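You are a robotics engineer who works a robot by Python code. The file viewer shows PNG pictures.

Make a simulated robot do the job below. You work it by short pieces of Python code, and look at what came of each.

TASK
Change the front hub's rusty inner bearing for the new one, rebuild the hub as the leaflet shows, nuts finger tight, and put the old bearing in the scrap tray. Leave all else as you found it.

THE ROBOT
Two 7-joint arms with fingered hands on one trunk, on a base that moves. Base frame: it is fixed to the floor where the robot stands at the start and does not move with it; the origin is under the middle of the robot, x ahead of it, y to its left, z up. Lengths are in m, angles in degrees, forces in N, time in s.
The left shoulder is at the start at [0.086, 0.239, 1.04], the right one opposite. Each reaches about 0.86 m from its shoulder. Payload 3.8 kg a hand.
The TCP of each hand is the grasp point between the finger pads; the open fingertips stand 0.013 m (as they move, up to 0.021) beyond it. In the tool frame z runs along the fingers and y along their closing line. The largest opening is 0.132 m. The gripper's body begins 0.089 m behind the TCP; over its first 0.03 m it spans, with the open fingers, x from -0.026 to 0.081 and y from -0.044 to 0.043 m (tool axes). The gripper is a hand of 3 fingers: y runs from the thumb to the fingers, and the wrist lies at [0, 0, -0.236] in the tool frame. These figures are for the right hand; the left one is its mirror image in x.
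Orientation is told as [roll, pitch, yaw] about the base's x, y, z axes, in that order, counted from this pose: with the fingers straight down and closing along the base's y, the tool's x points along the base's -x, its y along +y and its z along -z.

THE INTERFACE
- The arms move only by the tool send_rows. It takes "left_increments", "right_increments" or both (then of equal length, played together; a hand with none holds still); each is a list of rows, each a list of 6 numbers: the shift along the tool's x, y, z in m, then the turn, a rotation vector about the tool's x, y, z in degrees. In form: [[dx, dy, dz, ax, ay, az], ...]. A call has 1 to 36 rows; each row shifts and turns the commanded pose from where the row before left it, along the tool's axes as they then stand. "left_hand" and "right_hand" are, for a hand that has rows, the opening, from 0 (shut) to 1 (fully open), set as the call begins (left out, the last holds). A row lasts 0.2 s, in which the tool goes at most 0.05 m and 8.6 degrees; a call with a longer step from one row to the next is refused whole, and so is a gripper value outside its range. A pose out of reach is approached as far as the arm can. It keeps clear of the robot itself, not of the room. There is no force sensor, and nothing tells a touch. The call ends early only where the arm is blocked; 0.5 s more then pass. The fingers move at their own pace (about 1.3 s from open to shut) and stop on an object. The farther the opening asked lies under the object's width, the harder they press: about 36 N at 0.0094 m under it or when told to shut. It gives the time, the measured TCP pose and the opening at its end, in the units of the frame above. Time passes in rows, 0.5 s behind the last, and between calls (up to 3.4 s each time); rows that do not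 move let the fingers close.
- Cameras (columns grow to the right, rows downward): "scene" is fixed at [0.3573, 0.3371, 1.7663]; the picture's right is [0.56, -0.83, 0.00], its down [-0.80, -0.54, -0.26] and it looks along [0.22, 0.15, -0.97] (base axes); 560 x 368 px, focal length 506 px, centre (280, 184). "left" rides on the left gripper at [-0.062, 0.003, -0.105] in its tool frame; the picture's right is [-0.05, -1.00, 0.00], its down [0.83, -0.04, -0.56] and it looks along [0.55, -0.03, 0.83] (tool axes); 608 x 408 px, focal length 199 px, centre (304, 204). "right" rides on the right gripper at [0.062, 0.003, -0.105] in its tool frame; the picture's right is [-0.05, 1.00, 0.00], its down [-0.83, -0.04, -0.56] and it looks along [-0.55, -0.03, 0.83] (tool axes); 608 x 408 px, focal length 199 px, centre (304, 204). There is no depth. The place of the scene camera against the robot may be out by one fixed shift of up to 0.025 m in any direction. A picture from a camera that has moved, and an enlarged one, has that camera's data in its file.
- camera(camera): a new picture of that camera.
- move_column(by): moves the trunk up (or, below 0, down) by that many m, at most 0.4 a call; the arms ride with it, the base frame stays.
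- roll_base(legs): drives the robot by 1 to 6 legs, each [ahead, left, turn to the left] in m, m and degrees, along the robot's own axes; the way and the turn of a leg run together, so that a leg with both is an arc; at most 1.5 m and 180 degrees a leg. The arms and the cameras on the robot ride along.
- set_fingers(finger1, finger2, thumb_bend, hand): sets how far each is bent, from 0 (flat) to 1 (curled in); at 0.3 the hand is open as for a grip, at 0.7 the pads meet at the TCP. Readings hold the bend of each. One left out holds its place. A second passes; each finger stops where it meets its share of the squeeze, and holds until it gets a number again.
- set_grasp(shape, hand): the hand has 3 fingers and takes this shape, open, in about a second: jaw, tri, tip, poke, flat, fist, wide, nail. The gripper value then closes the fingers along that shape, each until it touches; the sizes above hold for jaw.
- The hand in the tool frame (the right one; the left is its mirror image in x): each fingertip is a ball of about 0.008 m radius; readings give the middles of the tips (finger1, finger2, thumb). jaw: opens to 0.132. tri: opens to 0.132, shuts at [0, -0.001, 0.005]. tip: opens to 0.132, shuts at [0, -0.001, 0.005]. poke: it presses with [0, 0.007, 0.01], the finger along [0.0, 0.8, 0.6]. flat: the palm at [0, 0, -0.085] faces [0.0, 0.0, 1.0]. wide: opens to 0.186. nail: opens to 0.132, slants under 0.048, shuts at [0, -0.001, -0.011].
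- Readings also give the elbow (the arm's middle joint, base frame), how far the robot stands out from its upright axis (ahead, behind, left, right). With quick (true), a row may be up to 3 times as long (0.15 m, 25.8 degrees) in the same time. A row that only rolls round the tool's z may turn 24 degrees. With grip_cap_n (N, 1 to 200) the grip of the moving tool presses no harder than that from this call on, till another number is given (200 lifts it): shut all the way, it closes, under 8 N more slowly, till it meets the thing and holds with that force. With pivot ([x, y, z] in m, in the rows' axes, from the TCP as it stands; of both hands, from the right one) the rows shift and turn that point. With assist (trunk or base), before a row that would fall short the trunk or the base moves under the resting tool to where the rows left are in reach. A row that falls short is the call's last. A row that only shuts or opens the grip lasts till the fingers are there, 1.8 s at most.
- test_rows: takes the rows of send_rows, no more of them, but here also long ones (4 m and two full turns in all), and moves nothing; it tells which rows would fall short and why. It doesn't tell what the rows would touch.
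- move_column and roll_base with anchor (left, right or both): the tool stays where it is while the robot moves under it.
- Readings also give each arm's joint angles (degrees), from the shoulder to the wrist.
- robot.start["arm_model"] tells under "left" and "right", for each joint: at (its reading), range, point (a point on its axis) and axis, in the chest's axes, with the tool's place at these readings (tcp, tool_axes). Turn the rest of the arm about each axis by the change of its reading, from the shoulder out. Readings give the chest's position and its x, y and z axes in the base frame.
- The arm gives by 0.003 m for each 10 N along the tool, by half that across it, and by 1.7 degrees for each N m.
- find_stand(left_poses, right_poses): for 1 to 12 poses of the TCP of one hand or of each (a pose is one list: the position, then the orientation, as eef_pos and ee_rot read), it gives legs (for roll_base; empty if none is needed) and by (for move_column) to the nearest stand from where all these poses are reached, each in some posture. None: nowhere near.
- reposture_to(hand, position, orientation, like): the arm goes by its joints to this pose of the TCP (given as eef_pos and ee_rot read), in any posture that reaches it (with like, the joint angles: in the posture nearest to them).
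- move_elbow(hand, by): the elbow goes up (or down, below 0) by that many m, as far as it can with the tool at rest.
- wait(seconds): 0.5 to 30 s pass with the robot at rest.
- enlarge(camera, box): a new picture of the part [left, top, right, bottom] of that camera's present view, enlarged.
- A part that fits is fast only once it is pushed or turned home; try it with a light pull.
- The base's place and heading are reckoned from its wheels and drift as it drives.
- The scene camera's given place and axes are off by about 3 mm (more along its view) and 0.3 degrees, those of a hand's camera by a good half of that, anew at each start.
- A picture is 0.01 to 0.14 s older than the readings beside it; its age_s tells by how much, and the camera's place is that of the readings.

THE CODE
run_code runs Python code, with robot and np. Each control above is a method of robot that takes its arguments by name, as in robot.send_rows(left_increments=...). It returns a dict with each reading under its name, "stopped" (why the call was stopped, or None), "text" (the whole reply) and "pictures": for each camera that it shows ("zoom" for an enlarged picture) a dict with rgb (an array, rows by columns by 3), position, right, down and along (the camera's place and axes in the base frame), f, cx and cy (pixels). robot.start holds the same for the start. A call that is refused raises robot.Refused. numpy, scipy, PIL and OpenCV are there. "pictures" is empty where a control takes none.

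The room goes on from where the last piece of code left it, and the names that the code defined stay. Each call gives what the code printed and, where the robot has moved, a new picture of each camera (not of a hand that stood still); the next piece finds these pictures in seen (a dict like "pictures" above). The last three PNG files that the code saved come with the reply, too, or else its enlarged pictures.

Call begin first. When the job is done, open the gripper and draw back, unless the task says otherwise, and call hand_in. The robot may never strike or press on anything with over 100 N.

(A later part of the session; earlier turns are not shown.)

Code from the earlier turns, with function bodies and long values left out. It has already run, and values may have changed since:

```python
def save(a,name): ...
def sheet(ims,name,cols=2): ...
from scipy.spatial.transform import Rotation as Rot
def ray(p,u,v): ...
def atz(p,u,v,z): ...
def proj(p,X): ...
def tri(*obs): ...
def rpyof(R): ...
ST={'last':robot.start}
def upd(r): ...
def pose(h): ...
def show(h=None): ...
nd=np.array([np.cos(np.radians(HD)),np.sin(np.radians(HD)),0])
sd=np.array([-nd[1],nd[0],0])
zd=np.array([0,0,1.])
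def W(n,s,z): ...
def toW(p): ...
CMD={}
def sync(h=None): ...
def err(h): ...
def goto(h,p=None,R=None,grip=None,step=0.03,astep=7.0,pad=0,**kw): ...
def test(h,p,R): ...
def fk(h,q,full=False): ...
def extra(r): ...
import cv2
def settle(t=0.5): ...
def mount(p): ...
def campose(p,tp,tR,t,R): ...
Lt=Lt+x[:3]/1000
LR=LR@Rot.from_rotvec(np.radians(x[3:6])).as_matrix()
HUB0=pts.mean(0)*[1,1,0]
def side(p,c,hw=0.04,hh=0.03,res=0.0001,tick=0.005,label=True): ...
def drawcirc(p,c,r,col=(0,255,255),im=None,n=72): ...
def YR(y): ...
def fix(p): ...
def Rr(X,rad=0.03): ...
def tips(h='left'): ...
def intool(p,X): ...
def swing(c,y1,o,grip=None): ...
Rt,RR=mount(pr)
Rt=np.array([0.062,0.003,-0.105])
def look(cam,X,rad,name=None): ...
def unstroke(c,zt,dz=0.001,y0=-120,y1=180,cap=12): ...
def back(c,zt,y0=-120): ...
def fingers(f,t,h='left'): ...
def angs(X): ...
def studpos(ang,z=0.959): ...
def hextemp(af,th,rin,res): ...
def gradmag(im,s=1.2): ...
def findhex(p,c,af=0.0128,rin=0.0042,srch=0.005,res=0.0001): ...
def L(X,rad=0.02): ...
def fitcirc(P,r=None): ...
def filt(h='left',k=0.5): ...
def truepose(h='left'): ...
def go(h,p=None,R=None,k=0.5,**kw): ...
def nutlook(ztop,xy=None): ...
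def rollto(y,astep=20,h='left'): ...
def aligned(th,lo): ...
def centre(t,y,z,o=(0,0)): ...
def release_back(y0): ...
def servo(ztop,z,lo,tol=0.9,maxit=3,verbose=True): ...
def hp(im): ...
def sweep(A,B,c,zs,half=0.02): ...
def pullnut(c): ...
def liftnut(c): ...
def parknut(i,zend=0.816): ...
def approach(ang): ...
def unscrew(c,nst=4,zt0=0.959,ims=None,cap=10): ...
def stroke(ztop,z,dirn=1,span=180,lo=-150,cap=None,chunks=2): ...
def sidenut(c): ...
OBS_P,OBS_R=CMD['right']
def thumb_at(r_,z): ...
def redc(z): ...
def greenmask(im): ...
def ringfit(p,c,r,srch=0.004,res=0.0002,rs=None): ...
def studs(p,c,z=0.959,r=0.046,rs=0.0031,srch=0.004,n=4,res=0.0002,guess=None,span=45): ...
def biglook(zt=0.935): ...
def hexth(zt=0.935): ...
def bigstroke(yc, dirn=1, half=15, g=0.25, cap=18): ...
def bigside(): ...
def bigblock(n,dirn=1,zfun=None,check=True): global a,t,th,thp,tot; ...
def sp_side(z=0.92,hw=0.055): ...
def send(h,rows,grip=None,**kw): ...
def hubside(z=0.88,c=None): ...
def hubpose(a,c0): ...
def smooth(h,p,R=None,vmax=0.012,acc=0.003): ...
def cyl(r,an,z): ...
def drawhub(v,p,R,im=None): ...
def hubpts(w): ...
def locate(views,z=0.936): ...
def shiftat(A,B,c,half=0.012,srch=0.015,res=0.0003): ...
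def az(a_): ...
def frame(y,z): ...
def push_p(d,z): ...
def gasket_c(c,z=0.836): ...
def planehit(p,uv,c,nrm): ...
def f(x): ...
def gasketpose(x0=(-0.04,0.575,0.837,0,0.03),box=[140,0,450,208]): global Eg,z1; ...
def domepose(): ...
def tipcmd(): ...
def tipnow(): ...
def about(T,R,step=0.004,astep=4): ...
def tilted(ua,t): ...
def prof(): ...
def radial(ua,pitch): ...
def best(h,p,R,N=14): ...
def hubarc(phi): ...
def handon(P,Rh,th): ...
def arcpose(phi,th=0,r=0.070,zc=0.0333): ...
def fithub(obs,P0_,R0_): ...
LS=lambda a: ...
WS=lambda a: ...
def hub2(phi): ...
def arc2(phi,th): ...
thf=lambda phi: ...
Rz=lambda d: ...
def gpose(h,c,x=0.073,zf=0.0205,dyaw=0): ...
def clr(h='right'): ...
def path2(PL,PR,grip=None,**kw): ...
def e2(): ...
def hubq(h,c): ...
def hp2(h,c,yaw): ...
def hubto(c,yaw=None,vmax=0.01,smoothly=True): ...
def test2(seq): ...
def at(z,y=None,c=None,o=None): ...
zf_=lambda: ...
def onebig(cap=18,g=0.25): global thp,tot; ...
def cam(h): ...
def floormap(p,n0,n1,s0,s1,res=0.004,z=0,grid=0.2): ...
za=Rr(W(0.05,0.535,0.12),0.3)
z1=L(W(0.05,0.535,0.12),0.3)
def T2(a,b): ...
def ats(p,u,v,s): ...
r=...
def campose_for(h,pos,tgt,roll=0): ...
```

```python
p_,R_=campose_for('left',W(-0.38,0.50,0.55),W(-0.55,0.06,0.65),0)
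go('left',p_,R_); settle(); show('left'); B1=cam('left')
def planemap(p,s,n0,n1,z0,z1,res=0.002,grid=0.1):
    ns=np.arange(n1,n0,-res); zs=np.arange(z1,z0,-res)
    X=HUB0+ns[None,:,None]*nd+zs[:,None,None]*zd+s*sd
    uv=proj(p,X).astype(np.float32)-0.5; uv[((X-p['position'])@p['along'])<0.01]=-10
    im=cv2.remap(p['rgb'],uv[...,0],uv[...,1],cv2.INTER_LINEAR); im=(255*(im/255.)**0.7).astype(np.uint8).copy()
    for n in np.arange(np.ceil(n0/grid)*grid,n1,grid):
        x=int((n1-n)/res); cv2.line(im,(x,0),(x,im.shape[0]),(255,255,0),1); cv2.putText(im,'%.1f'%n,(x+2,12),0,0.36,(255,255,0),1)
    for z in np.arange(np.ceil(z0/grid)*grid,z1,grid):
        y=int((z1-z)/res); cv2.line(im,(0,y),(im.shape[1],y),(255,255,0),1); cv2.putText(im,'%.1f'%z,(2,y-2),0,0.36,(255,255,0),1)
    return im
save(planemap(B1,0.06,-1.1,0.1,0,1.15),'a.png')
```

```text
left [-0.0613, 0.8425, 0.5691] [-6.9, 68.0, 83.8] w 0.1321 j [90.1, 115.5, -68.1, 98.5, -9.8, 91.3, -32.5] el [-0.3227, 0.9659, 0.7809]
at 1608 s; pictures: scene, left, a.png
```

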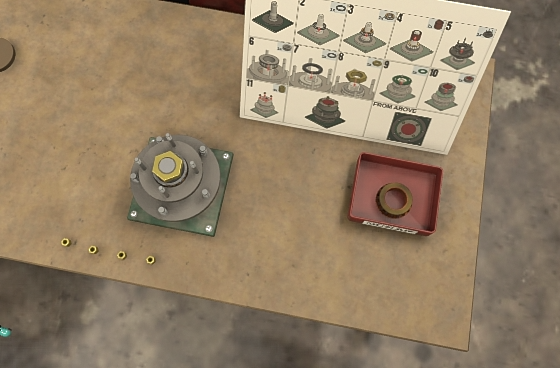

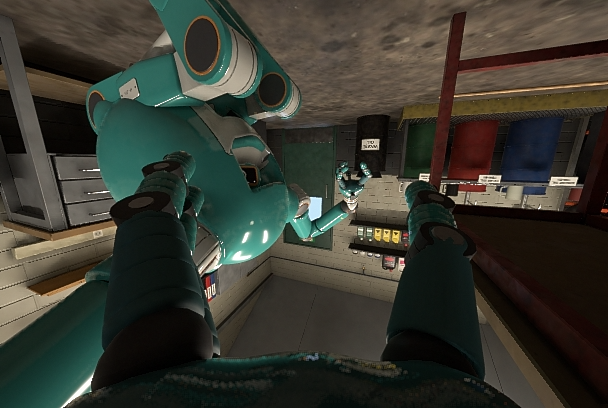

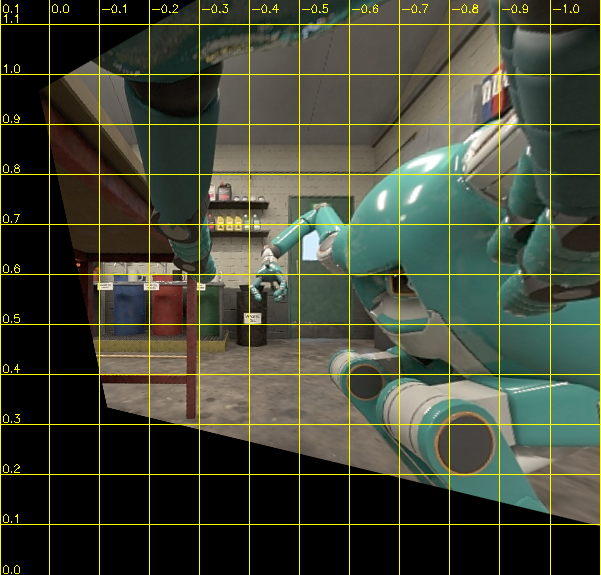

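```python
def pitched(ua,pitch,camup,h='left'):
    """hand stands on side az(ua) of the target, closing line level"""
    u=az(ua); t=np.radians(pitch); z=-u*np.cos(t)-zd*np.sin(t); up=-u*np.sin(t)+zd*np.cos(t)
    x=up*(-1 if (camup and h=='left') or (not camup and h=='right') else 1)
    return np.stack([x,np.cross(z,x),z],1)
CAPF=W(0.0,0.527,0)
for dn in [0.29,0.32]:
  for ua,pt,cu in [(-115,48,False),(-120,30,True)]:
    print(dn,ua,pt,cu,best('left',CAPF+zd*0.027-nd*dn,pitched(ua,pt,cu),12))
for y in [0,90,180,-90]:
    print(y,'R',best('right',W(-0.62,-0.27,0.15),YR(y),8)[:1],test('right',W(-0.62,-0.27,0.15),YR(y))[:120])
show()
```

```text
0.29 -115 48 False [(43, [78, 44, -88, 45, 22, -52, 50], [-0.5, 0.43, 0.46]), (43, [80, 44, -94, 45, 25, -51, 53], [-0.49, 0.43, 0.47])]
0.29 -120 30 True [(12, [72, 11, 68, 14, 31, 39, 54], [-0.54, 0.32, 0.41]), (12, [72, 11, 67, 14, 32, 39, 54], [-0.54, 0.32, 0.41])]
0.32 -115 48 False [(52, [71, 47, -77, 54, 13, -57, 50], [-0.53, 0.46, 0.46]), (45, [52, 22, 0, 53, -32, -51, 8], [-0.62, 0.38, 0.39])]
0.32 -120 30 True [(33, [79, 32, -113, 35, 19, -63, -109], [-0.51, 0.38, 0.43]), (32, [59, 26, -35, 34, -41, -58, -134], [-0.59, 0.38, 0.39])]
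0 R [(17, [22, 77, -47, 127, 20, -55, -17], [-0.69, -0.48, 0.58])] right hand would fall short: row 1, 2, 3, 4, 5, 6, 7, 9 (row 1: joint 2, 4 at its end (1 is at the shoulder); short by 0
90 R [(18, [1, 23, 5, 126, 19, -78, -170], [-0.9, -0.31, 0.48])] right hand would fall short: row 1, 2, 3, 4, 5, 6, 7, 8, 9, 10 (row 1: joint 2, 4 at its end (1 is at the shoulder); sho
180 R [(17, [32, 81, -58, 127, 17, -53, 171], [-0.66, -0.49, 0.59])] every row is in reach
right fingertips at the last pose, as now bent (base frame): [[0.031, 0.137, 0.145], [0.008, 0.128
-90 R [(17, [17, 74, -39, 127, 21, -56, 68], [-0.72, -0.48, 0.57])] right hand would fall short: row 1, 2, 3, 4, 5, 6, 7, 8, 9, 10, 11, 12, 13, 14 (row 1: joint 2, 4 at its end (1 is at th
left [-0.0613, 0.8425, 0.5691] [-6.9, 68.0, 83.8] w 0.1321 j [90.1, 115.5, -68.1, 98.5, -9.8, 91.3, -32.5] el [-0.3227, 0.9659, 0.7809]
right [0.1164, 0.3083, 0.5626] [6.5, -45.0, 93.2] w 0.0391 j [82.8, 146.6, -58.7, 144.0, -5.2, 39.4, -4.4] el [-0.0256, -0.0184, 0.907]
at 1608 s; pictures: scene
```

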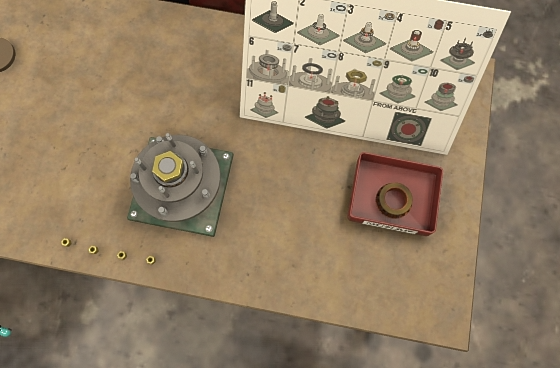

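```python
RC=pitched(-115,48,False)
print(test('right',W(-0.42,-0.08,0.2),OBS_R)[:200]); print(test('left',W(-0.42,0.32,0.14),RC)[:200])
go('right',W(-0.42,-0.08,0.2),OBS_R,grip=1.0,step=0.04)
r=upd(robot.reposture_to(hand='left',position=W(-0.42,0.33,0.25).tolist(),orientation=list(map(float,rpyof(RC))),like=[30,70,-40,115,20,-70,40])); sync('left'); show()
for h in ['left','right']: print(h,toW(ST['last'][h+'_elbow']).round(2),toW(pose(h)[0]-pose(h)[1][:,2]*0.236).round(2))
print(ST['last']['stands out'])
```

```text
right hand would fall short: row 8 (row 8: joint 1, 2 at its end (1 is at the shoulder); short by 0.025 m and 0.0 degrees; another posture of the arm reaches the last pose; with assist the robot looks
every row is in reach
left fingertips at the last pose, as now bent (base frame): [[0.04, 0.77, 0.126], [0.04, 0.787, 0.143], [-0.109, 0.784, 0.135]]
NOTE ['right hand out of reach, approached as far as the arm can: row 10 (row 10: joint 1, 2 at its end (1 is at the shoulder); short by 0.022 m and 0.0 degrees)']
SHORT [-4.0085 -4.5699 24.1   ] [0.1176 0.6392 0.2539]
Traceback (most recent call last):
  File "code189", line 3, in <module>
    go('right',W(-0.42,-0.08,0.2),OBS_R,grip=1.0,step=0.04)
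    ~~^^^^^^^^^^^^^^^^^^^^^^^^^^^^^^^^^^^^^^^^^^^^^^^^^^^^^
  File "code29", line 6, in go
    r=goto(h,p,R,**kw); filt(h,k); return r
  File "code6", line 37, in goto
    return send(h,rows,grip,**kw)
  File "code84", line 11, in send
    print('SHORT',e,ea); sync(h); raise RuntimeError('fell short / stopped')
                                  ^^^^^^^^^^^^^^^^^^^^^^^^^^^^^^^^^^^^^^^^^^
RuntimeError: fell short / stopped
at 1612 s; pictures: scene, right
```

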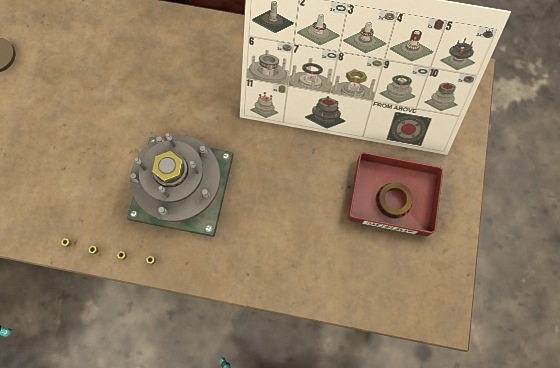

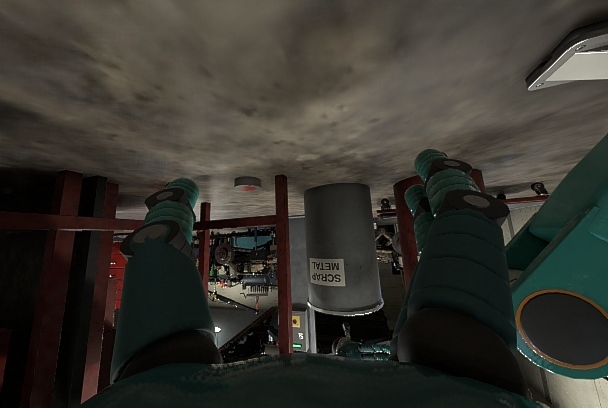

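```python
show('right'); o=best('right',W(-0.42,-0.08,0.22),OBS_R,12); print(o)
r=upd(robot.reposture_to(hand='right',position=W(-0.42,-0.08,0.22).tolist(),orientation=list(map(float,rpyof(OBS_R))),like=o[0][1])); sync('right')
print(test('left',W(-0.42,0.32,0.14),RC)[:100])
go('left',W(-0.42,0.32,0.14),RC,step=0.035); show()
for h in ['left','right']: print(h,toW(ST['last'][h+'_elbow']).round(2),toW(pose(h)[0]-pose(h)[1][:,2]*0.236).round(2))
print(ST['last']['stands out'])
```

```text
right [0.1175, 0.4048, 0.2241] [0.9, -46.7, 97.3] w 0.1317 j [-67.6, 146.4, 48.3, 106.1, 90.0, 20.4, -120.1] el [0.1911, 0.1079, 0.653]
[(31, [29, 24, 4, 113, -118, 73, 21], [-0.76, -0.3, 0.4]), (31, [43, 68, -39, 113, -103, 26, 43], [-0.63, -0.45, 0.52])]
every row is in reach
left fingertips at the last pose, as now bent (base frame): [[0.04, 0.77, 0.12
left [-0.033, 0.7774, 0.1393] [-0.2, 41.9, -92.2] w 0.1321 j [49.8, 32.8, -47.4, 99.7, 164.7, 104.8, -146.1] el [-0.2731, 0.7875, 0.3983]
right [0.1215, 0.4094, 0.219] [0.0, -46.6, 97.7] w 0.1317 j [28.5, 25.0, 3.5, 112.5, -117.5, 71.7, 21.7] el [-0.1059, 0.0712, 0.3979]
left [-0.64  0.42  0.4 ] [-0.49  0.18  0.31]
right [-0.76 -0.3   0.4 ] [-0.46 -0.25  0.38]
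[0.518, 0.295, 0.433, 0.432]
at 1623 s; pictures: scene, right, left
```

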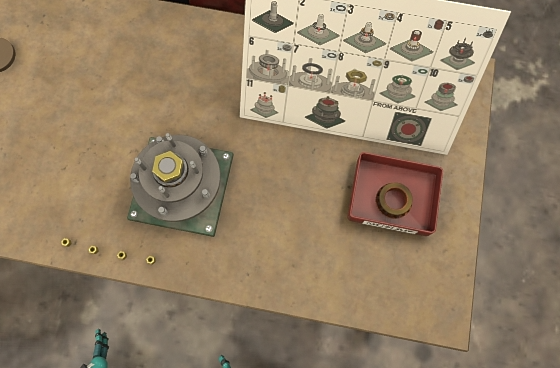

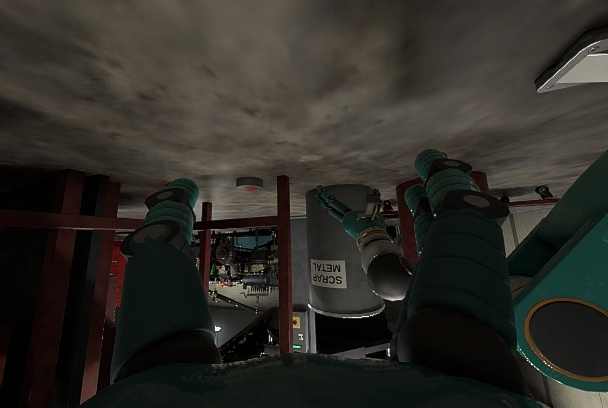

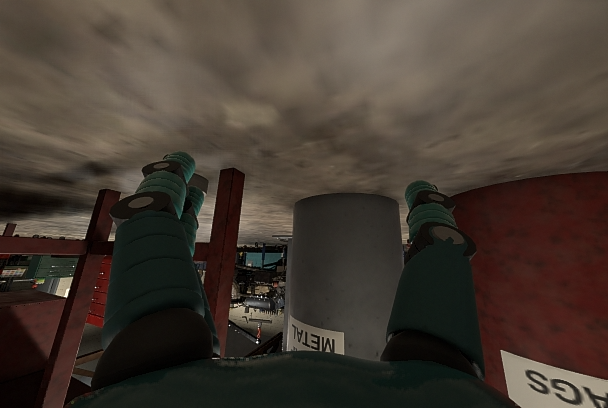

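```python
p_=W(-0.42,0.32,0.16); o=best('left',p_,RC,16); print(o)
r=upd(robot.reposture_to(hand='left',position=p_.tolist(),orientation=list(map(float,rpyof(RC))),like=[60,45,-65,100,-5,-95,45])); sync('left'); show('left')
print(toW(ST['last']['left_elbow']).round(2),toW(r['chest position']).round(3))
r=upd(robot.roll_base(legs=[[0.31,0,0]])); sync(); print(extra(r),toW(np.r_[r['robot x, y, heading'][:2],0]),r['robot x, y, heading'],toW(r['chest position']).round(3)); show()
for h in ['left','right']: print(h,toW(ST['last'][h+'_elbow']).round(2),toW(pose(h)[0]).round(3))
```

```text
[(20, [36, 14, -23, 103, 141, 95, -172], [-0.73, 0.35, 0.37]), (19, [36, 14, -23, 103, 141, 96, -171], [-0.73, 0.35, 0.37])]
left [-0.0321, 0.7791, 0.1588] [0.1, 42.2, -92.1] w 0.1321 j [54.1, 37.8, -53.3, 104.2, -8.8, -109.3, 39.0] el [-0.2531, 0.8161, 0.409]
[-0.61  0.44  0.41] [-0.721  0.061  0.712]
[] [-0.5399  0.0621  0.    ] [-0.0439, 0.4942, 22.7] [-0.41   0.063  0.711]
left [0.2512, 0.8992, 0.1599] [0.1, 42.1, -92.1] w 0.1321 j [54.1, 37.7, -53.3, 104.2, -8.8, -109.3, 39.0] el [0.0292, 0.9346, 0.4048]
right [0.4074, 0.5311, 0.2203] [0.0, -46.6, 97.8] w 0.1317 j [28.4, 25.1, 3.5, 112.6, -117.5, 71.8, 21.8] el [0.1821, 0.1956, 0.3993]
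left [-0.3   0.44  0.4 ] [-0.111  0.322  0.16 ]
right [-0.45 -0.3   0.4 ] [-0.109 -0.078  0.22 ]
at 1632 s; pictures: scene, right, left
```

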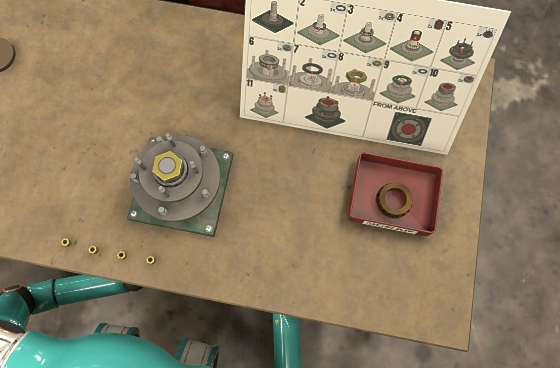

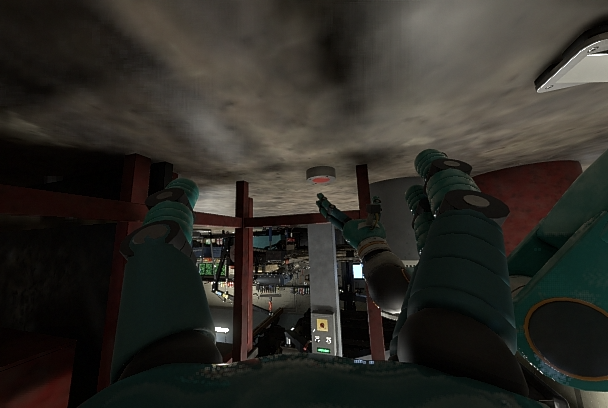

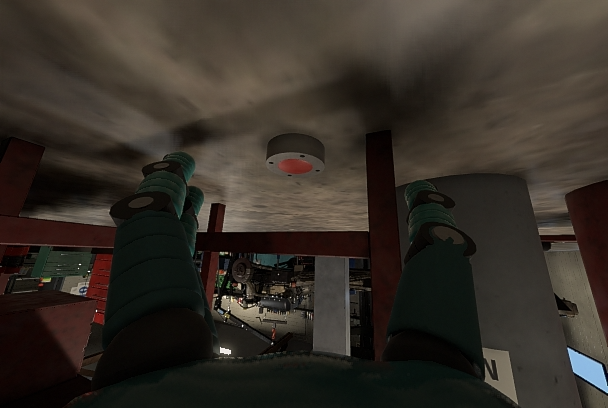

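```python
go('left',CAPF+az(-115)*0.14+zd*0.09,RC,step=0.02); settle(); show('left')
v=L(CAPF+zd*0.02,0.09); w=Rr(CAPF+zd*0.06,0.16)
for z in [0.035,0.039,0.043]:
    c=ringfit(v,CAPF+zd*z,0.056,srch=0.03,res=0.0005,rs=[0.056,0.031]); print(toW(c[0]),round(c[1],2))
c=ringfit(v,CAPF+zd*0.039,0.056,srch=0.03,res=0.0005,rs=[0.056,0.031]); CF=c[0]*[1,1,0]
def dc(p,c):
    im=(255*(p['rgb']/255.)**0.6).astype(np.uint8); return drawcirc(p,c,0.056,(255,255,0),drawcirc(p,c+zd*0.039,0.056,im=im))
sheet([dc(v,CF),dc(w,CF)],'a.png',2)
```

```text
left [0.272, 0.9894, 0.0903] [0.1, 42.1, -92.1] w 0.1321 j [55.6, 40.6, -49.7, 84.9, -5.8, -88.2, 37.7] el [0.0381, 0.9495, 0.4162]
[-0.0007  0.5313  0.035 ] 2.63
[-0.0042  0.5233  0.039 ] 2.39
[-0.0077  0.5153  0.043 ] 1.86
at 1635 s; pictures: scene, left, a.png
```

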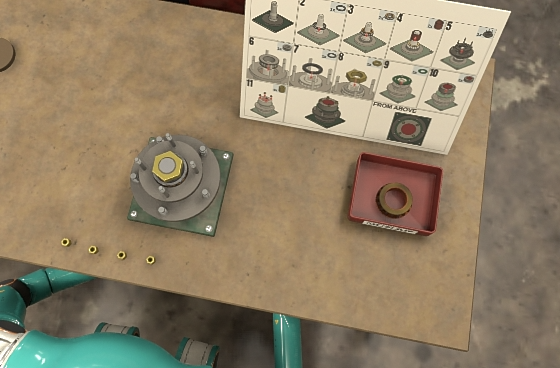

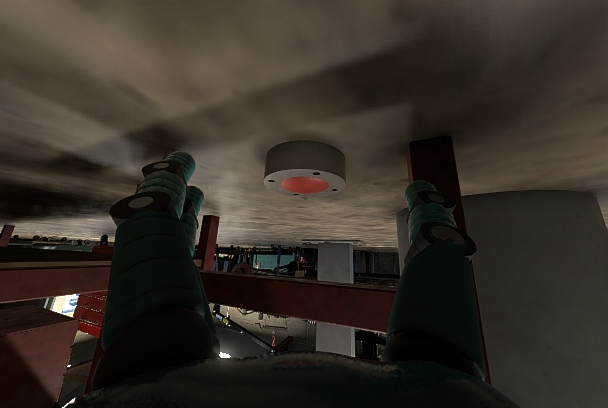

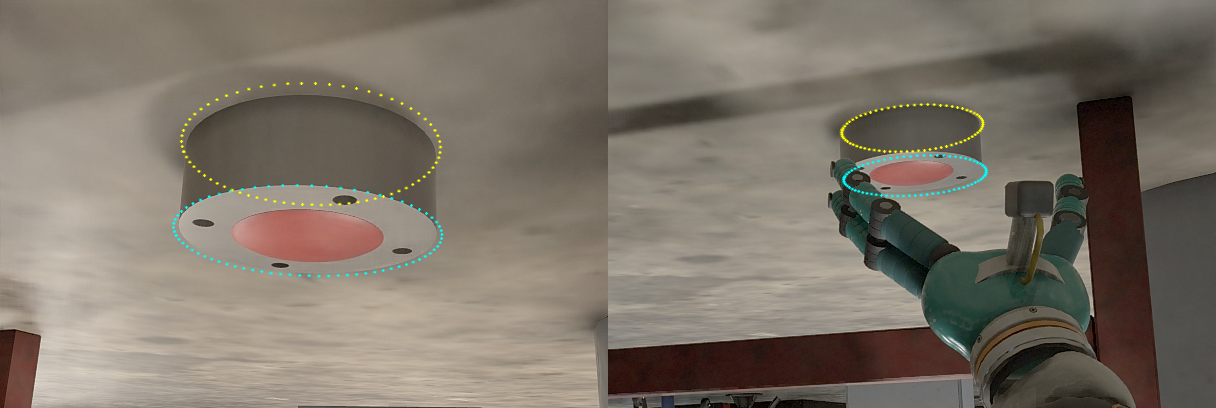

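```python
CF=W(-0.001,0.530,0)
def legclr():
    P,R=pose('left'); wr=toW(P-R[:,2]*0.236); el=toW(ST['last']['left_elbow']); t=np.linspace(0,1,30)[:,None]; Q=wr+(el-wr)*t
    d=np.hypot(np.maximum(0,np.abs(Q[:,0]+0.15)-0.018),np.maximum(0,np.abs(Q[:,1]-0.531)-0.019)); return el.round(3),d.min().round(3)
print(test('left',CF+zd*0.027,RC)[:100])
for b,z in [(0.09,0.05),(0.045,0.032)]:
    go('left',CF+az(-115)*b+zd*z,RC,step=0.015); print(legclr(),err('left')[0].round(1))
settle(); show('left')
v=L(CF+zd*0.02,0.12); w=Rr(CF+zd*0.08,0.14)
sheet([dc(v,CF),dc(w,CF)],'a.png',2)
```

```text
every row is in reach
left fingertips at the last pose, as now bent (base frame): [[0.346, 1.127, 0.
(array([-0.28 ,  0.452,  0.42 ]), np.float64(0.118)) [-0.7 -0.4  0.1]
(array([-0.268,  0.45 ,  0.421]), np.float64(0.104)) [ 0.1  0.3 -0.3]
left [0.2708, 1.0894, 0.0314] [0.1, 42.1, -92.1] w 0.1321 j [59.3, 40.9, -49.3, 60.6, -3.5, -65.8, 36.9] el [0.0571, 0.9568, 0.4208]
at 1639 s; pictures: scene, left, a.png
```

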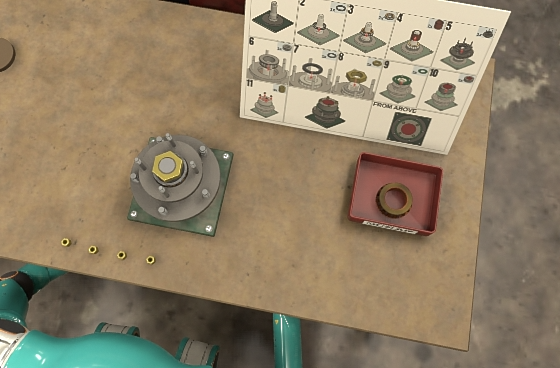

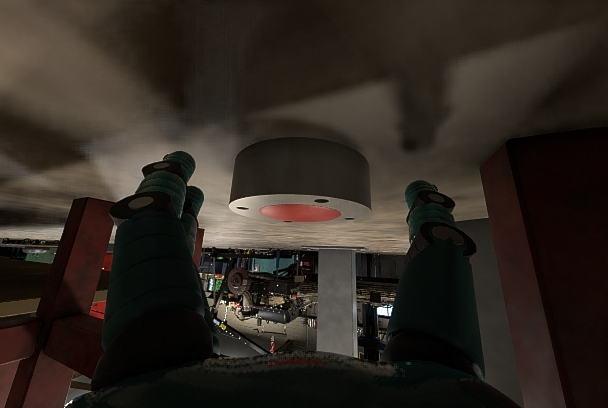

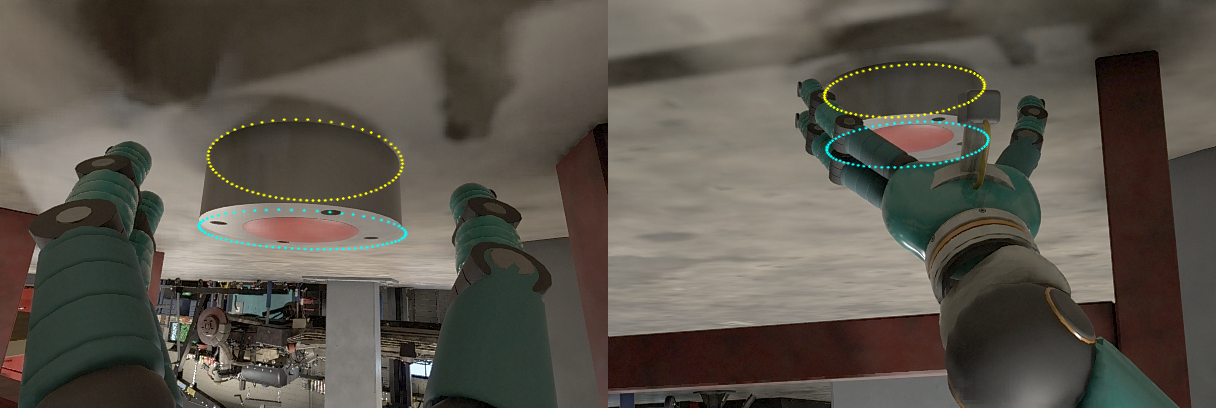

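```python
CF=CF+az(-25)*0.0015
go('left',CF+az(-115)*0.003+zd*0.0255,RC,step=0.008); print(legclr(),err('left')[0].round(1))
a=[dc(L(CF+zd*0.02,0.12),CF),dc(Rr(CF+zd*0.08,0.14),CF)]
go('left',grip=0.70,pad=3,grip_cap_n=36); print(tips(),err('left'))
go('left',CMD['left'][0]+zd*0.012+az(-115)*0.006,step=0.003); settle(); print(tips(),err('left'))
sheet(a+[dc(L(CF+zd*0.02,0.12),CF),dc(Rr(CF+zd*0.08,0.14),CF)],'a.png',2)
```

```text
(array([-0.257,  0.444,  0.425]), np.float64(0.092)) [ 0.2 -0.1  0.3]
[[-12.2  59.7   6.2]
 [ 11.5  58.6   6.4]
 [ -0.5 -61.1   4.9]] (array([-0.4819, -0.6887, -0.075 ]), array([ 0.0243, -0.0195, -0.0167]))
[[-12.2  59.7   6.2]
 [ 11.5  58.6   6.4]
 [ -0.5 -61.1   4.9]] (array([0.0294, 0.0532, 0.4625]), array([ 0.0621, -0.0115, -0.0584]))
at 1643 s; pictures: scene, left, a.png
```

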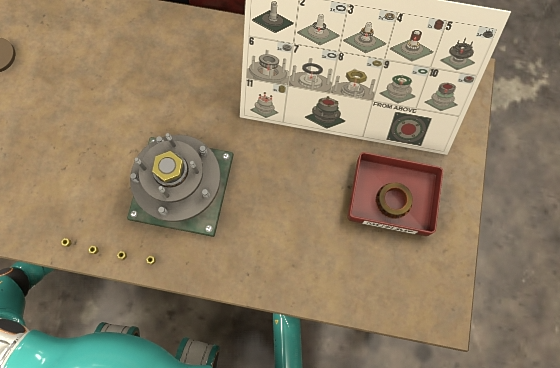

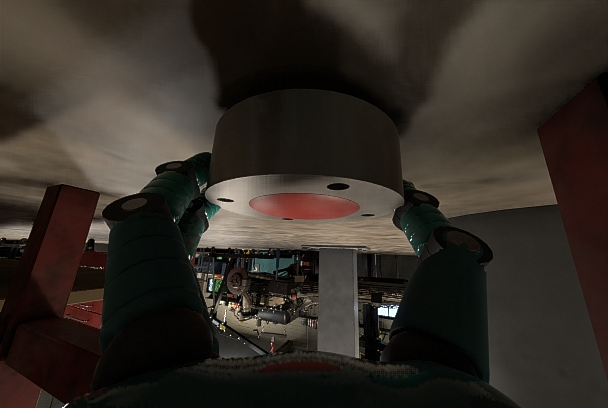

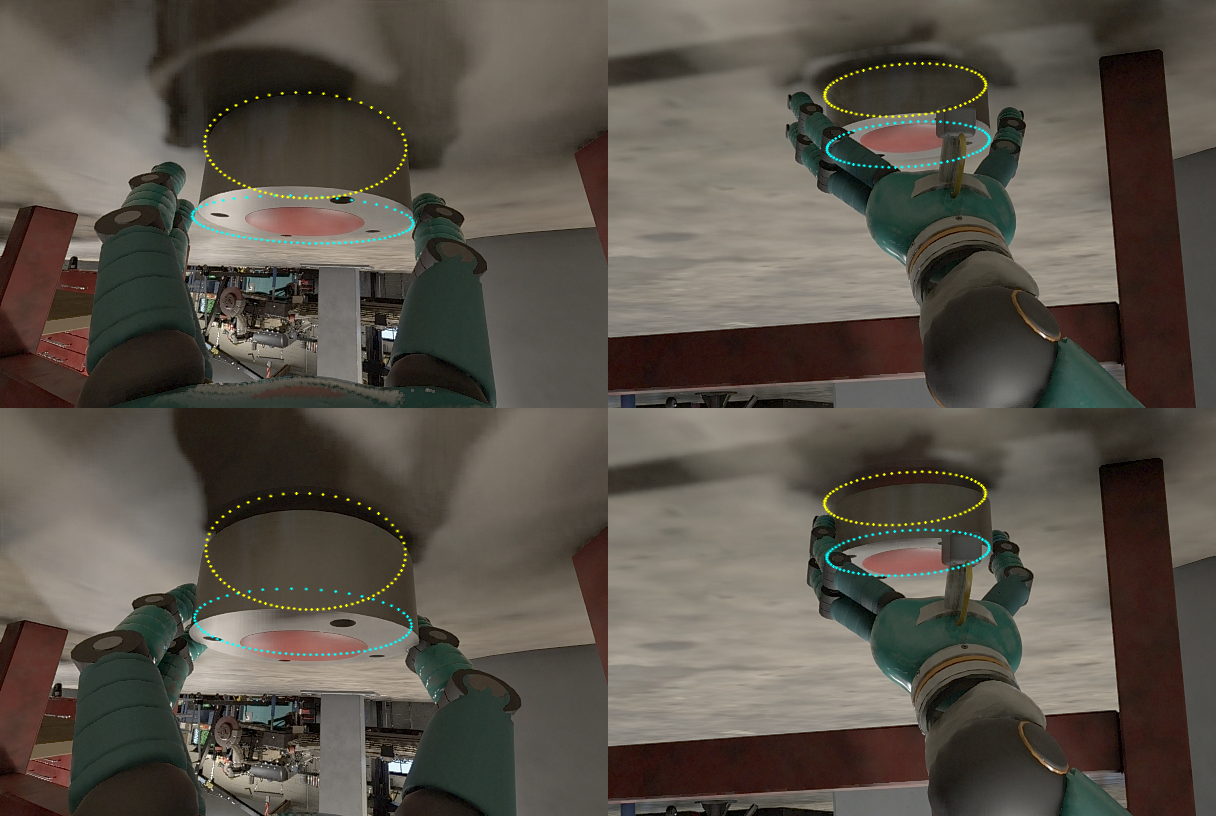

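```python
smooth('left',CF+az(-115)*0.17+zd*0.042,RC,vmax=0.02); filt('left'); print(tips()[:,1])
smooth('left',W(-0.11,0.33,0.06),pitched(-135,48,False),vmax=0.02); filt('left'); show('left')
r=upd(robot.roll_base(legs=[[-0.36,0,0]])); sync(); print(extra(r),toW(np.r_[r['robot x, y, heading'][:2],0]),r['robot x, y, heading']); print(tips()[:,1])
print(toW(pose('left')[0]),toW(pose('right')[0]))
print(test('left',W(-0.40,0.33,0.10),pitched(180,48,False))[:200])
```

```text
[ 59.7  58.6 -61.1]
left [0.2484, 0.9086, 0.0601] [-0.2, 41.8, -112.6] w 0.1051 j [51.8, 38.5, -62.4, 87.7, -18.0, -82.9, 36.6] el [0.0144, 0.9311, 0.4083]
[] [-0.9067  0.0589  0.    ] [-0.3811, 0.3497, 22.8]
[ 59.7  58.6 -61.1]
[-0.4742  0.3288  0.0598] [-0.4744 -0.0797  0.2195]
every row is in reach
left fingertips at the last pose, as now bent (base frame): [[0.0, 0.739, 0.088], [0.016, 0.745, 0.104], [-0.039, 0.852, 0.097]]
at 1650 s; pictures: scene, right, left
```

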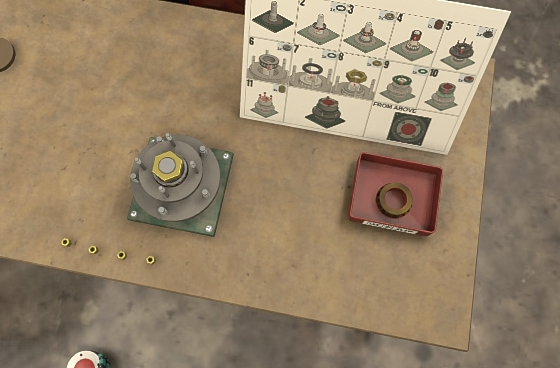

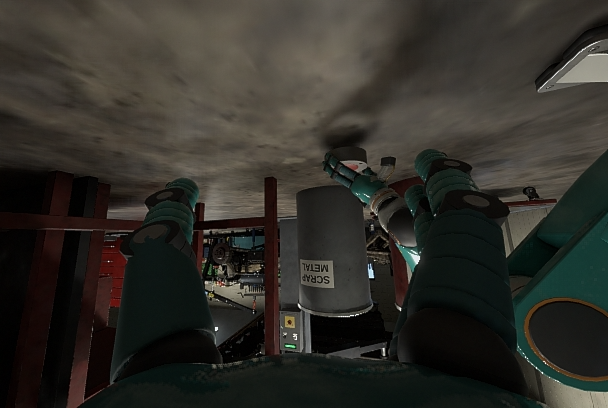

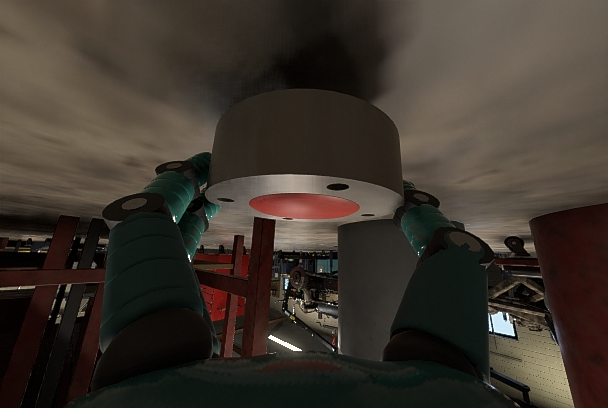

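```python
RC2=pitched(180,48,False)
smooth('left',W(-0.42,0.33,0.16),RC2,vmax=0.025); filt('left')
for by in [0.24,0.23]:
    r=upd(robot.move_column(by=by)); sync(); print(extra(r),toW(r['chest position']).round(3),r['trunk travel left (down, up)'],tips()[:,1])
show()
print(test('left',W(-0.40,0.28,0.90),RC2)[:200]); print(test('right',W(-0.48,-0.17,1.05),OBS_R)[:200])
```

```text
[] [-0.841  0.061  0.95 ] [-0.244, 0.238] [ 59.7  58.6 -61.1]
[] [-0.915  0.061  1.178] [-0.474, 0.008] [ 59.7  58.6 -61.1]
left [-0.0373, 0.7869, 0.6296] [-0.1, 42.0, -157.3] w 0.1051 j [22.0, 42.0, -46.5, 89.6, -0.3, -43.3, -25.7] el [-0.4445, 0.7928, 0.9292]
right [0.0698, 0.3872, 0.6878] [0.2, -46.7, 97.6] w 0.1317 j [23.4, 39.8, -31.7, 86.1, -96.0, 51.8, 24.3] el [-0.1001, 0.004, 0.9273]
every row is in reach
left fingertips at the last pose, as now bent (base frame): [[0.02, 0.693, 0.888], [0.036, 0.7, 0.904], [-0.019, 0.807, 0.897]]
every row is in reach
right fingertips at the last pose, as now bent (base frame): [[0.029, 0.29, 1.04], [0.027, 0.307, 1.058], [0.177, 0.318, 1.05]]
at 1661 s; pictures: scene, right, left
```

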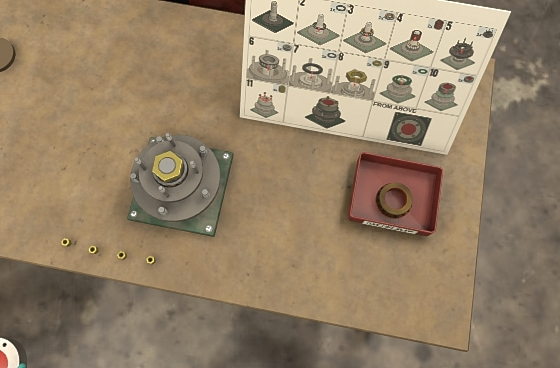

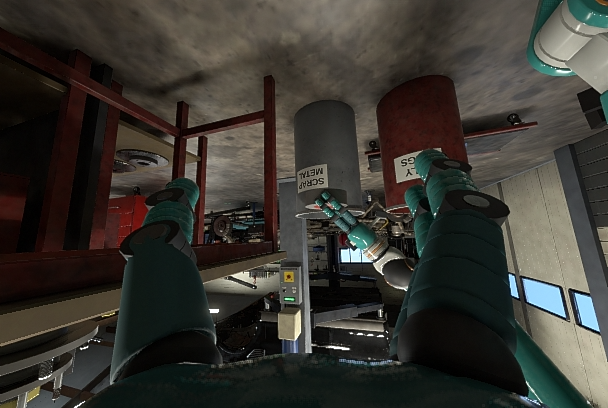

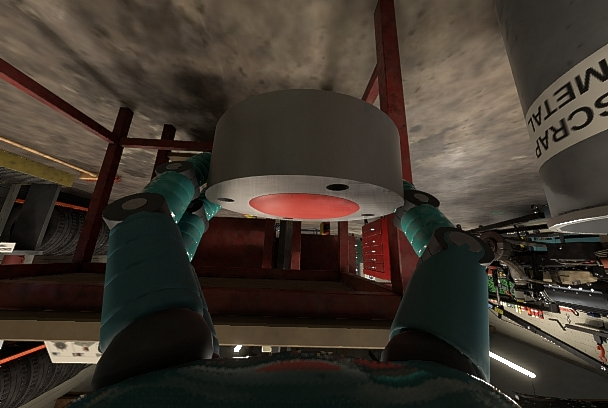

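```python
smooth('left',W(-0.40,0.28,0.90),RC2,vmax=0.03); filt('left')
go('right',W(-0.48,-0.17,1.05),OBS_R,step=0.04)
r=upd(robot.roll_base(legs=[[0.36,0,0]])); sync(); print(extra(r),toW(np.r_[r['robot x, y, heading'][:2],0]),r['robot x, y, heading']); print(tips()[:,1])
CP=W(-0.03,0.27,0)
go('left',CP+zd*0.84,RC2,step=0.012)
for z in [0.830,0.827,0.825,0.823]:
    goto('left',CP+zd*z,RC2,step=0.002); e=err('left'); print(z,e[0].round(1),e[1].round(2))
    if e[0][2]>2.0: break
    filt('left',0.3)
save(side(Rr(CP+zd*0.83,0.1),CP+zd*0.83,0.12,0.06,0.0004,0.01),'a.png')
```

```text
[] [-0.5433  0.0595  0.    ] [-0.0461, 0.4905, 22.5]
[ 59.7  58.6 -61.3]
0.83 [-0.3  0.1 -0.9] [-0.01  0.21  0.17]
0.827 [1.3 1.2 0.8] [ 0.15 -0.16  0.17]
0.825 [0.2 0.  2.1] [ 0.15 -0.37  0.1 ]
at 1674 s; pictures: scene, right, left, a.png
```

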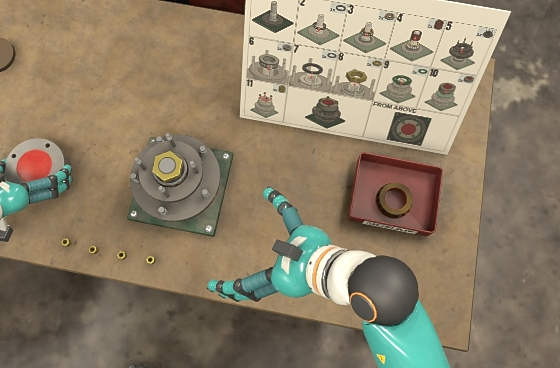

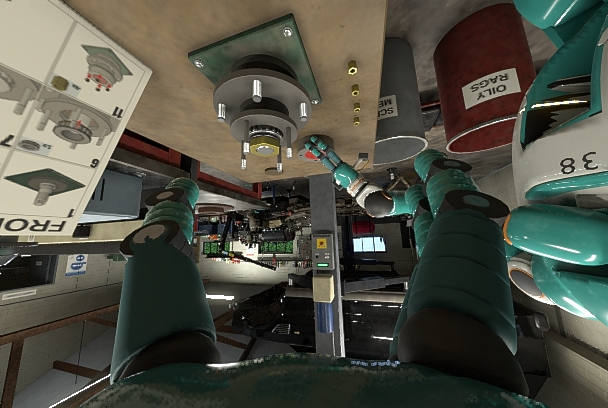

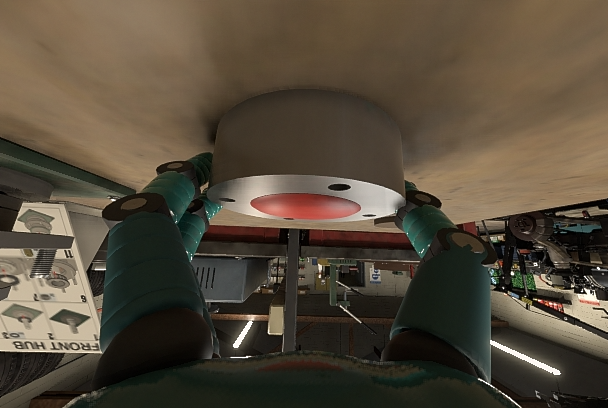

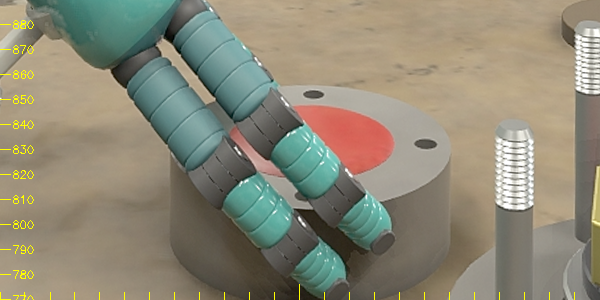

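```python
sync('left'); go('left',grip=1.0,pad=2); go('left',CMD['left'][0]+zd*0.09-nd*0.02,step=0.015)
GK=W(2.05,3.1,0)
for roll in [0,90,-90,180]:
    p_,R_=campose_for('left',W(-0.28,0.62,1.45),W(0.9,2.2,0.35),roll)
    print(roll,toW(p_).round(2),'wrist',toW(p_-R_[:,2]*0.236).round(2),best('left',p_,R_,8)[:1],test('left',p_,R_)[:100])
show('left')
```

```text
0 [-0.22  0.7   1.39] wrist [-0.28  0.62  1.6 ] [(5, [15, 142, -3, 53, -59, 96, 113], [-0.5, 0.5, 1.43])] every row is in reach
left fingertips at the last pose, as now bent (base frame): [[0.075, 1.181, 1.
90 [-0.22  0.71  1.39] wrist [-0.22  0.49  1.49] [(39, [115, 16, 66, 97, -103, -63, 151], [-0.2, 0.27, 1.29])] left hand would fall short: row 11, 12, 13, 14 (row 11: joint 1, 6 at its end (1 is at the shoulder)
-90 [-0.21  0.7   1.39] wrist [-0.42  0.64  1.49] [(11, [23, 88, 67, 92, 68, -104, 19], [-0.48, 0.62, 1.19])] every row is in reach
left fingertips at the last pose, as now bent (base frame): [[0.038, 1.239, 1.
180 [-0.21  0.71  1.4 ] wrist [-0.36  0.52  1.38] [(18, [35, 66, 49, 125, 9, -97, 104], [-0.4, 0.59, 1.09])] left hand would fall short: row 14 (row 14: joint 2, 7 at its end (1 is at the shoulder); short by 0
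left [0.3268, 0.8731, 0.9137] [-0.1, 42.4, -157.3] w 0.1308 j [40.2, 53.1, -35.7, 129.0, 26.5, -88.1, -28.1] el [-0.0446, 0.9923, 1.0126]
at 1678 s; pictures: scene, left
```

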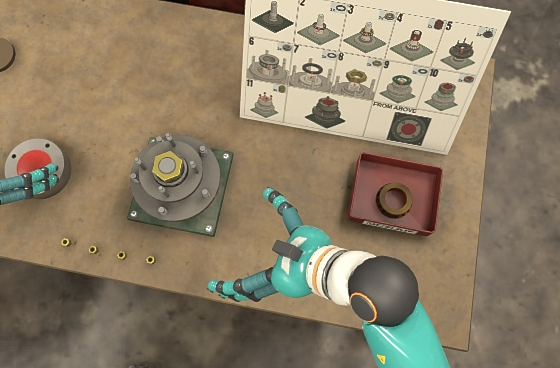

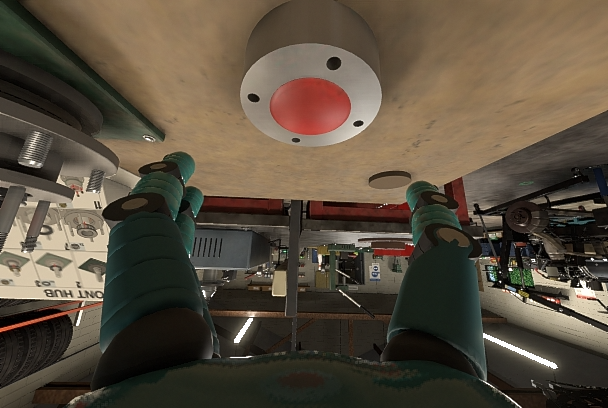

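```python
def up180(im): return np.ascontiguousarray(im[::-1,::-1])
def bright(im,g=0.7): return (255*(im/255.)**g).astype(np.uint8)
go('left',W(-0.05,0.35,1.1),RC2,step=0.04)
PV=[]
for p_,a_ in [(W(-0.03,0.50,1.28),40),(W(-0.2,0.72,1.28),85)]:
    R_=pitched(a_+180,45,False); print(test('left',p_,R_)[:150]); go('left',p_,R_,step=0.04); settle(); PV.append(cam('left'))
    if a_==40: zg=L(GK,0.6)
show('left')
sheet([bright(up180(p['rgb'])) for p in PV]+[bright(up180(zg['rgb']))],'a.png',2)
```

```text
every row is in reach
left fingertips at the last pose, as now bent (base frame): [[0.321, 1.058, 1.267], [0.329, 1.073, 1.284], [0.193, 1.134, 1.276]
every row is in reach
left fingertips at the last pose, as now bent (base frame): [[0.09, 1.251, 1.268], [0.084, 1.267, 1.285], [-0.055, 1.213, 1.278]
left [0.0177, 1.2328, 1.2808] [-0.5, 44.8, -72.8] w 0.1308 j [102.9, 107.2, -65.5, 93.1, 60.6, -115.5, -13.3] el [-0.1893, 1.0135, 1.3058]
at 1684 s; pictures: scene, left, a.png
```

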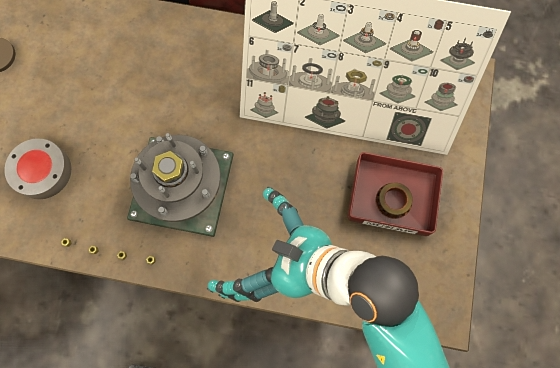

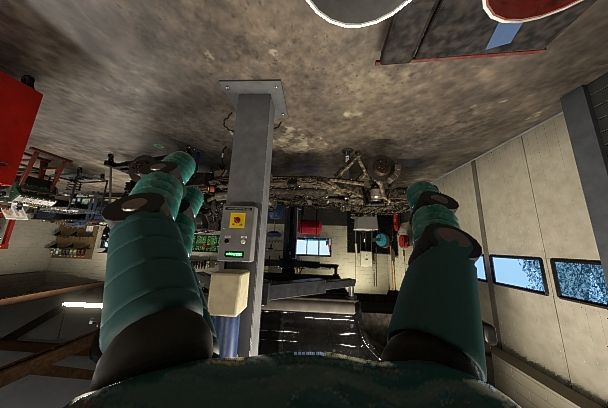

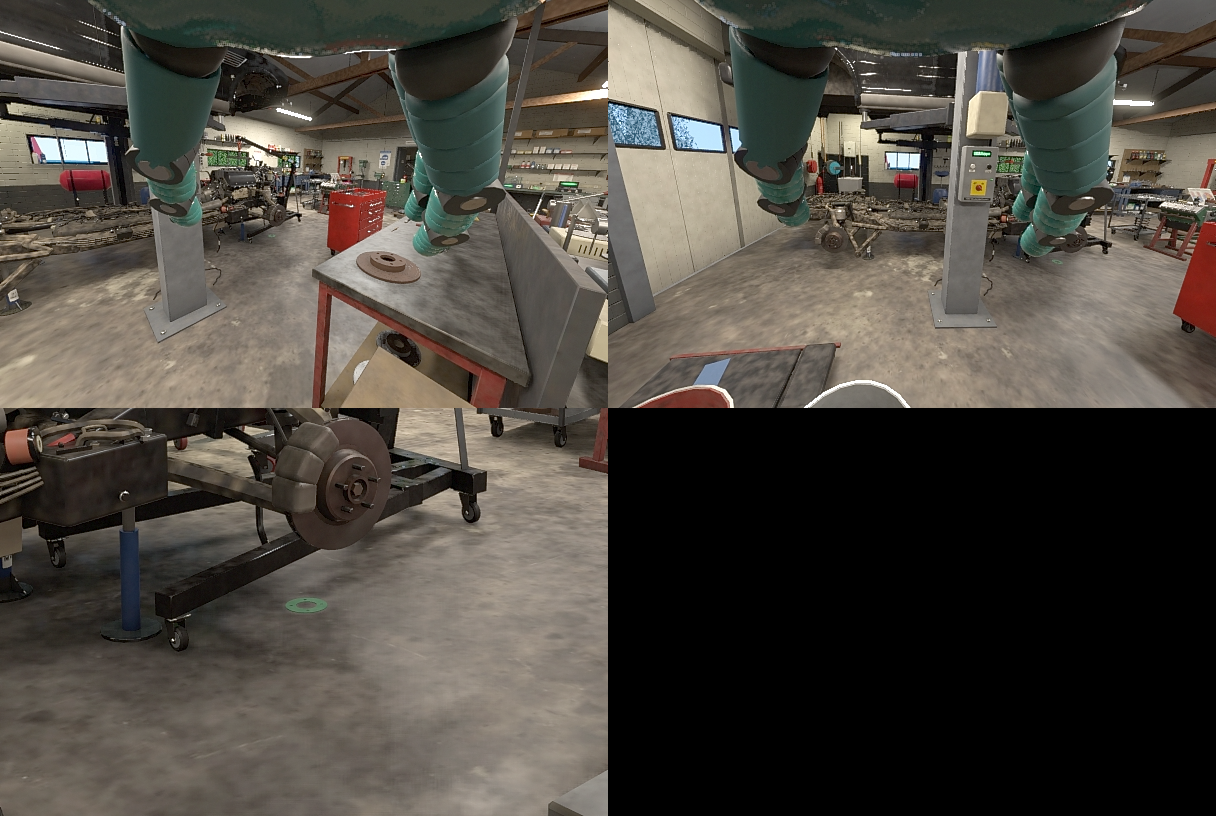

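```python
print(toW(atz(zg,608-306,408-197,0.001)))
GK=atz(zg,608-306,408-197,0.001)*[1,1,0]
for p_,a_,pt in [(W(-0.45,0.80,1.25),120,60),(W(-0.72,0.72,1.2),165,60)]:
    R_=pitched(a_+180,pt,False); print(test('left',p_,R_)[:250]); print(best('left',p_,R_,8))
sheet([floormap(p,-2.4,3.2,-0.4,4.0,res=0.008,grid=0.4) for p in PV],'a.png',2)
```

```text
[2.0819 3.1388 0.001 ]
left hand would fall short: row 1, 2, 3, 4, 5, 6 (row 1: joint 6 at its end (1 is at the shoulder); short by 0.03 m and 4.0 degrees; another posture of the arm reaches the last pose; with assist the robot looks for a place from which the rows are in 
[(42, [125, 49, 79, 87, -122, -72, -88], [-0.28, 0.43, 1.38]), (26, [144, 47, 90, 87, 33, 58, 107], [-0.33, 0.4, 1.45])]
left hand would fall short: row 1, 2, 3, 4, 5, 6, 7, 8, 9 (row 1: joint 6 at its end (1 is at the shoulder); short by 0.045 m and 7.0 degrees; another posture of the arm reaches the last pose; with assist the robot looks for a place from which the ro
[(36, [134, 69, 68, 98, 45, 60, 110], [-0.37, 0.51, 1.39]), (2, [42, 79, 95, 96, 92, 113, 90], [-0.44, 0.61, 1.17])]
at 1684 s; pictures: scene, a.png
```

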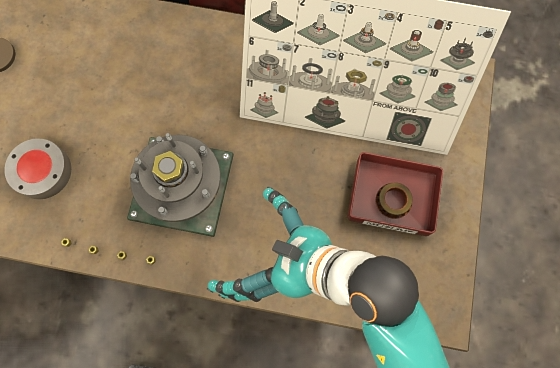

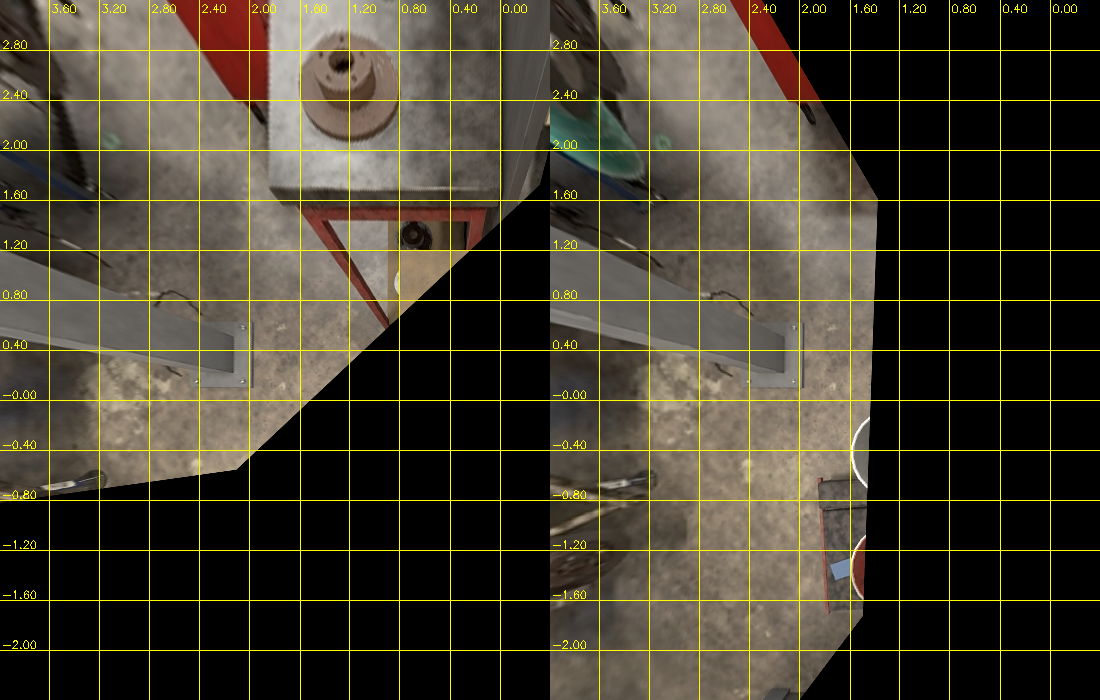

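```python
p_=W(-0.5,0.78,1.15); o=best('left',p_,YR(0),12); print(o)
r=upd(robot.reposture_to(hand='left',position=W(-0.3,0.72,1.2).tolist(),orientation=list(map(float,rpyof(YR(0)))),like=[120,110,-80,95,-70,100,-80])); sync('left'); show('left')
print(test('left',p_,YR(0))[:200])
p2_=W(-0.45,-0.62,1.15); print(best('right',p2_,YR(0),12)); print(test('right',p2_,YR(0))[:200]); show('right')
```

```text
[(31, [139, 69, 86, 77, -132, -83, -29], [-0.38, 0.51, 1.4]), (8, [102, 71, 83, 77, -103, -107, -41], [-0.34, 0.55, 1.29])]
left [-0.077, 1.1943, 1.1993] [0.0, -0.2, 22.8] w 0.1308 j [87.5, 120.6, -62.4, 73.3, -76.0, 114.0, -110.9] el [-0.2505, 0.9886, 1.307]
every row is in reach
left fingertips at the last pose, as now bent (base frame): [[-0.301, 1.244, 1.146], [-0.324, 1.235, 1.147], [-0.255, 1.102, 1.147]]
[]
every row is in reach
right fingertips at the last pose, as now bent (base frame): [[0.262, -0.038, 1.144], [0.284, -0.028, 1.144], [0.331, -0.171, 1.144]]
right [0.4368, 0.4386, 1.0539] [-0.1, -46.6, 97.4] w 0.1317 j [34.8, 73.0, -7.3, 112.1, -68.4, 74.5, 52.4] el [0.2843, 0.049, 1.106]
at 1691 s; pictures: scene, left
```

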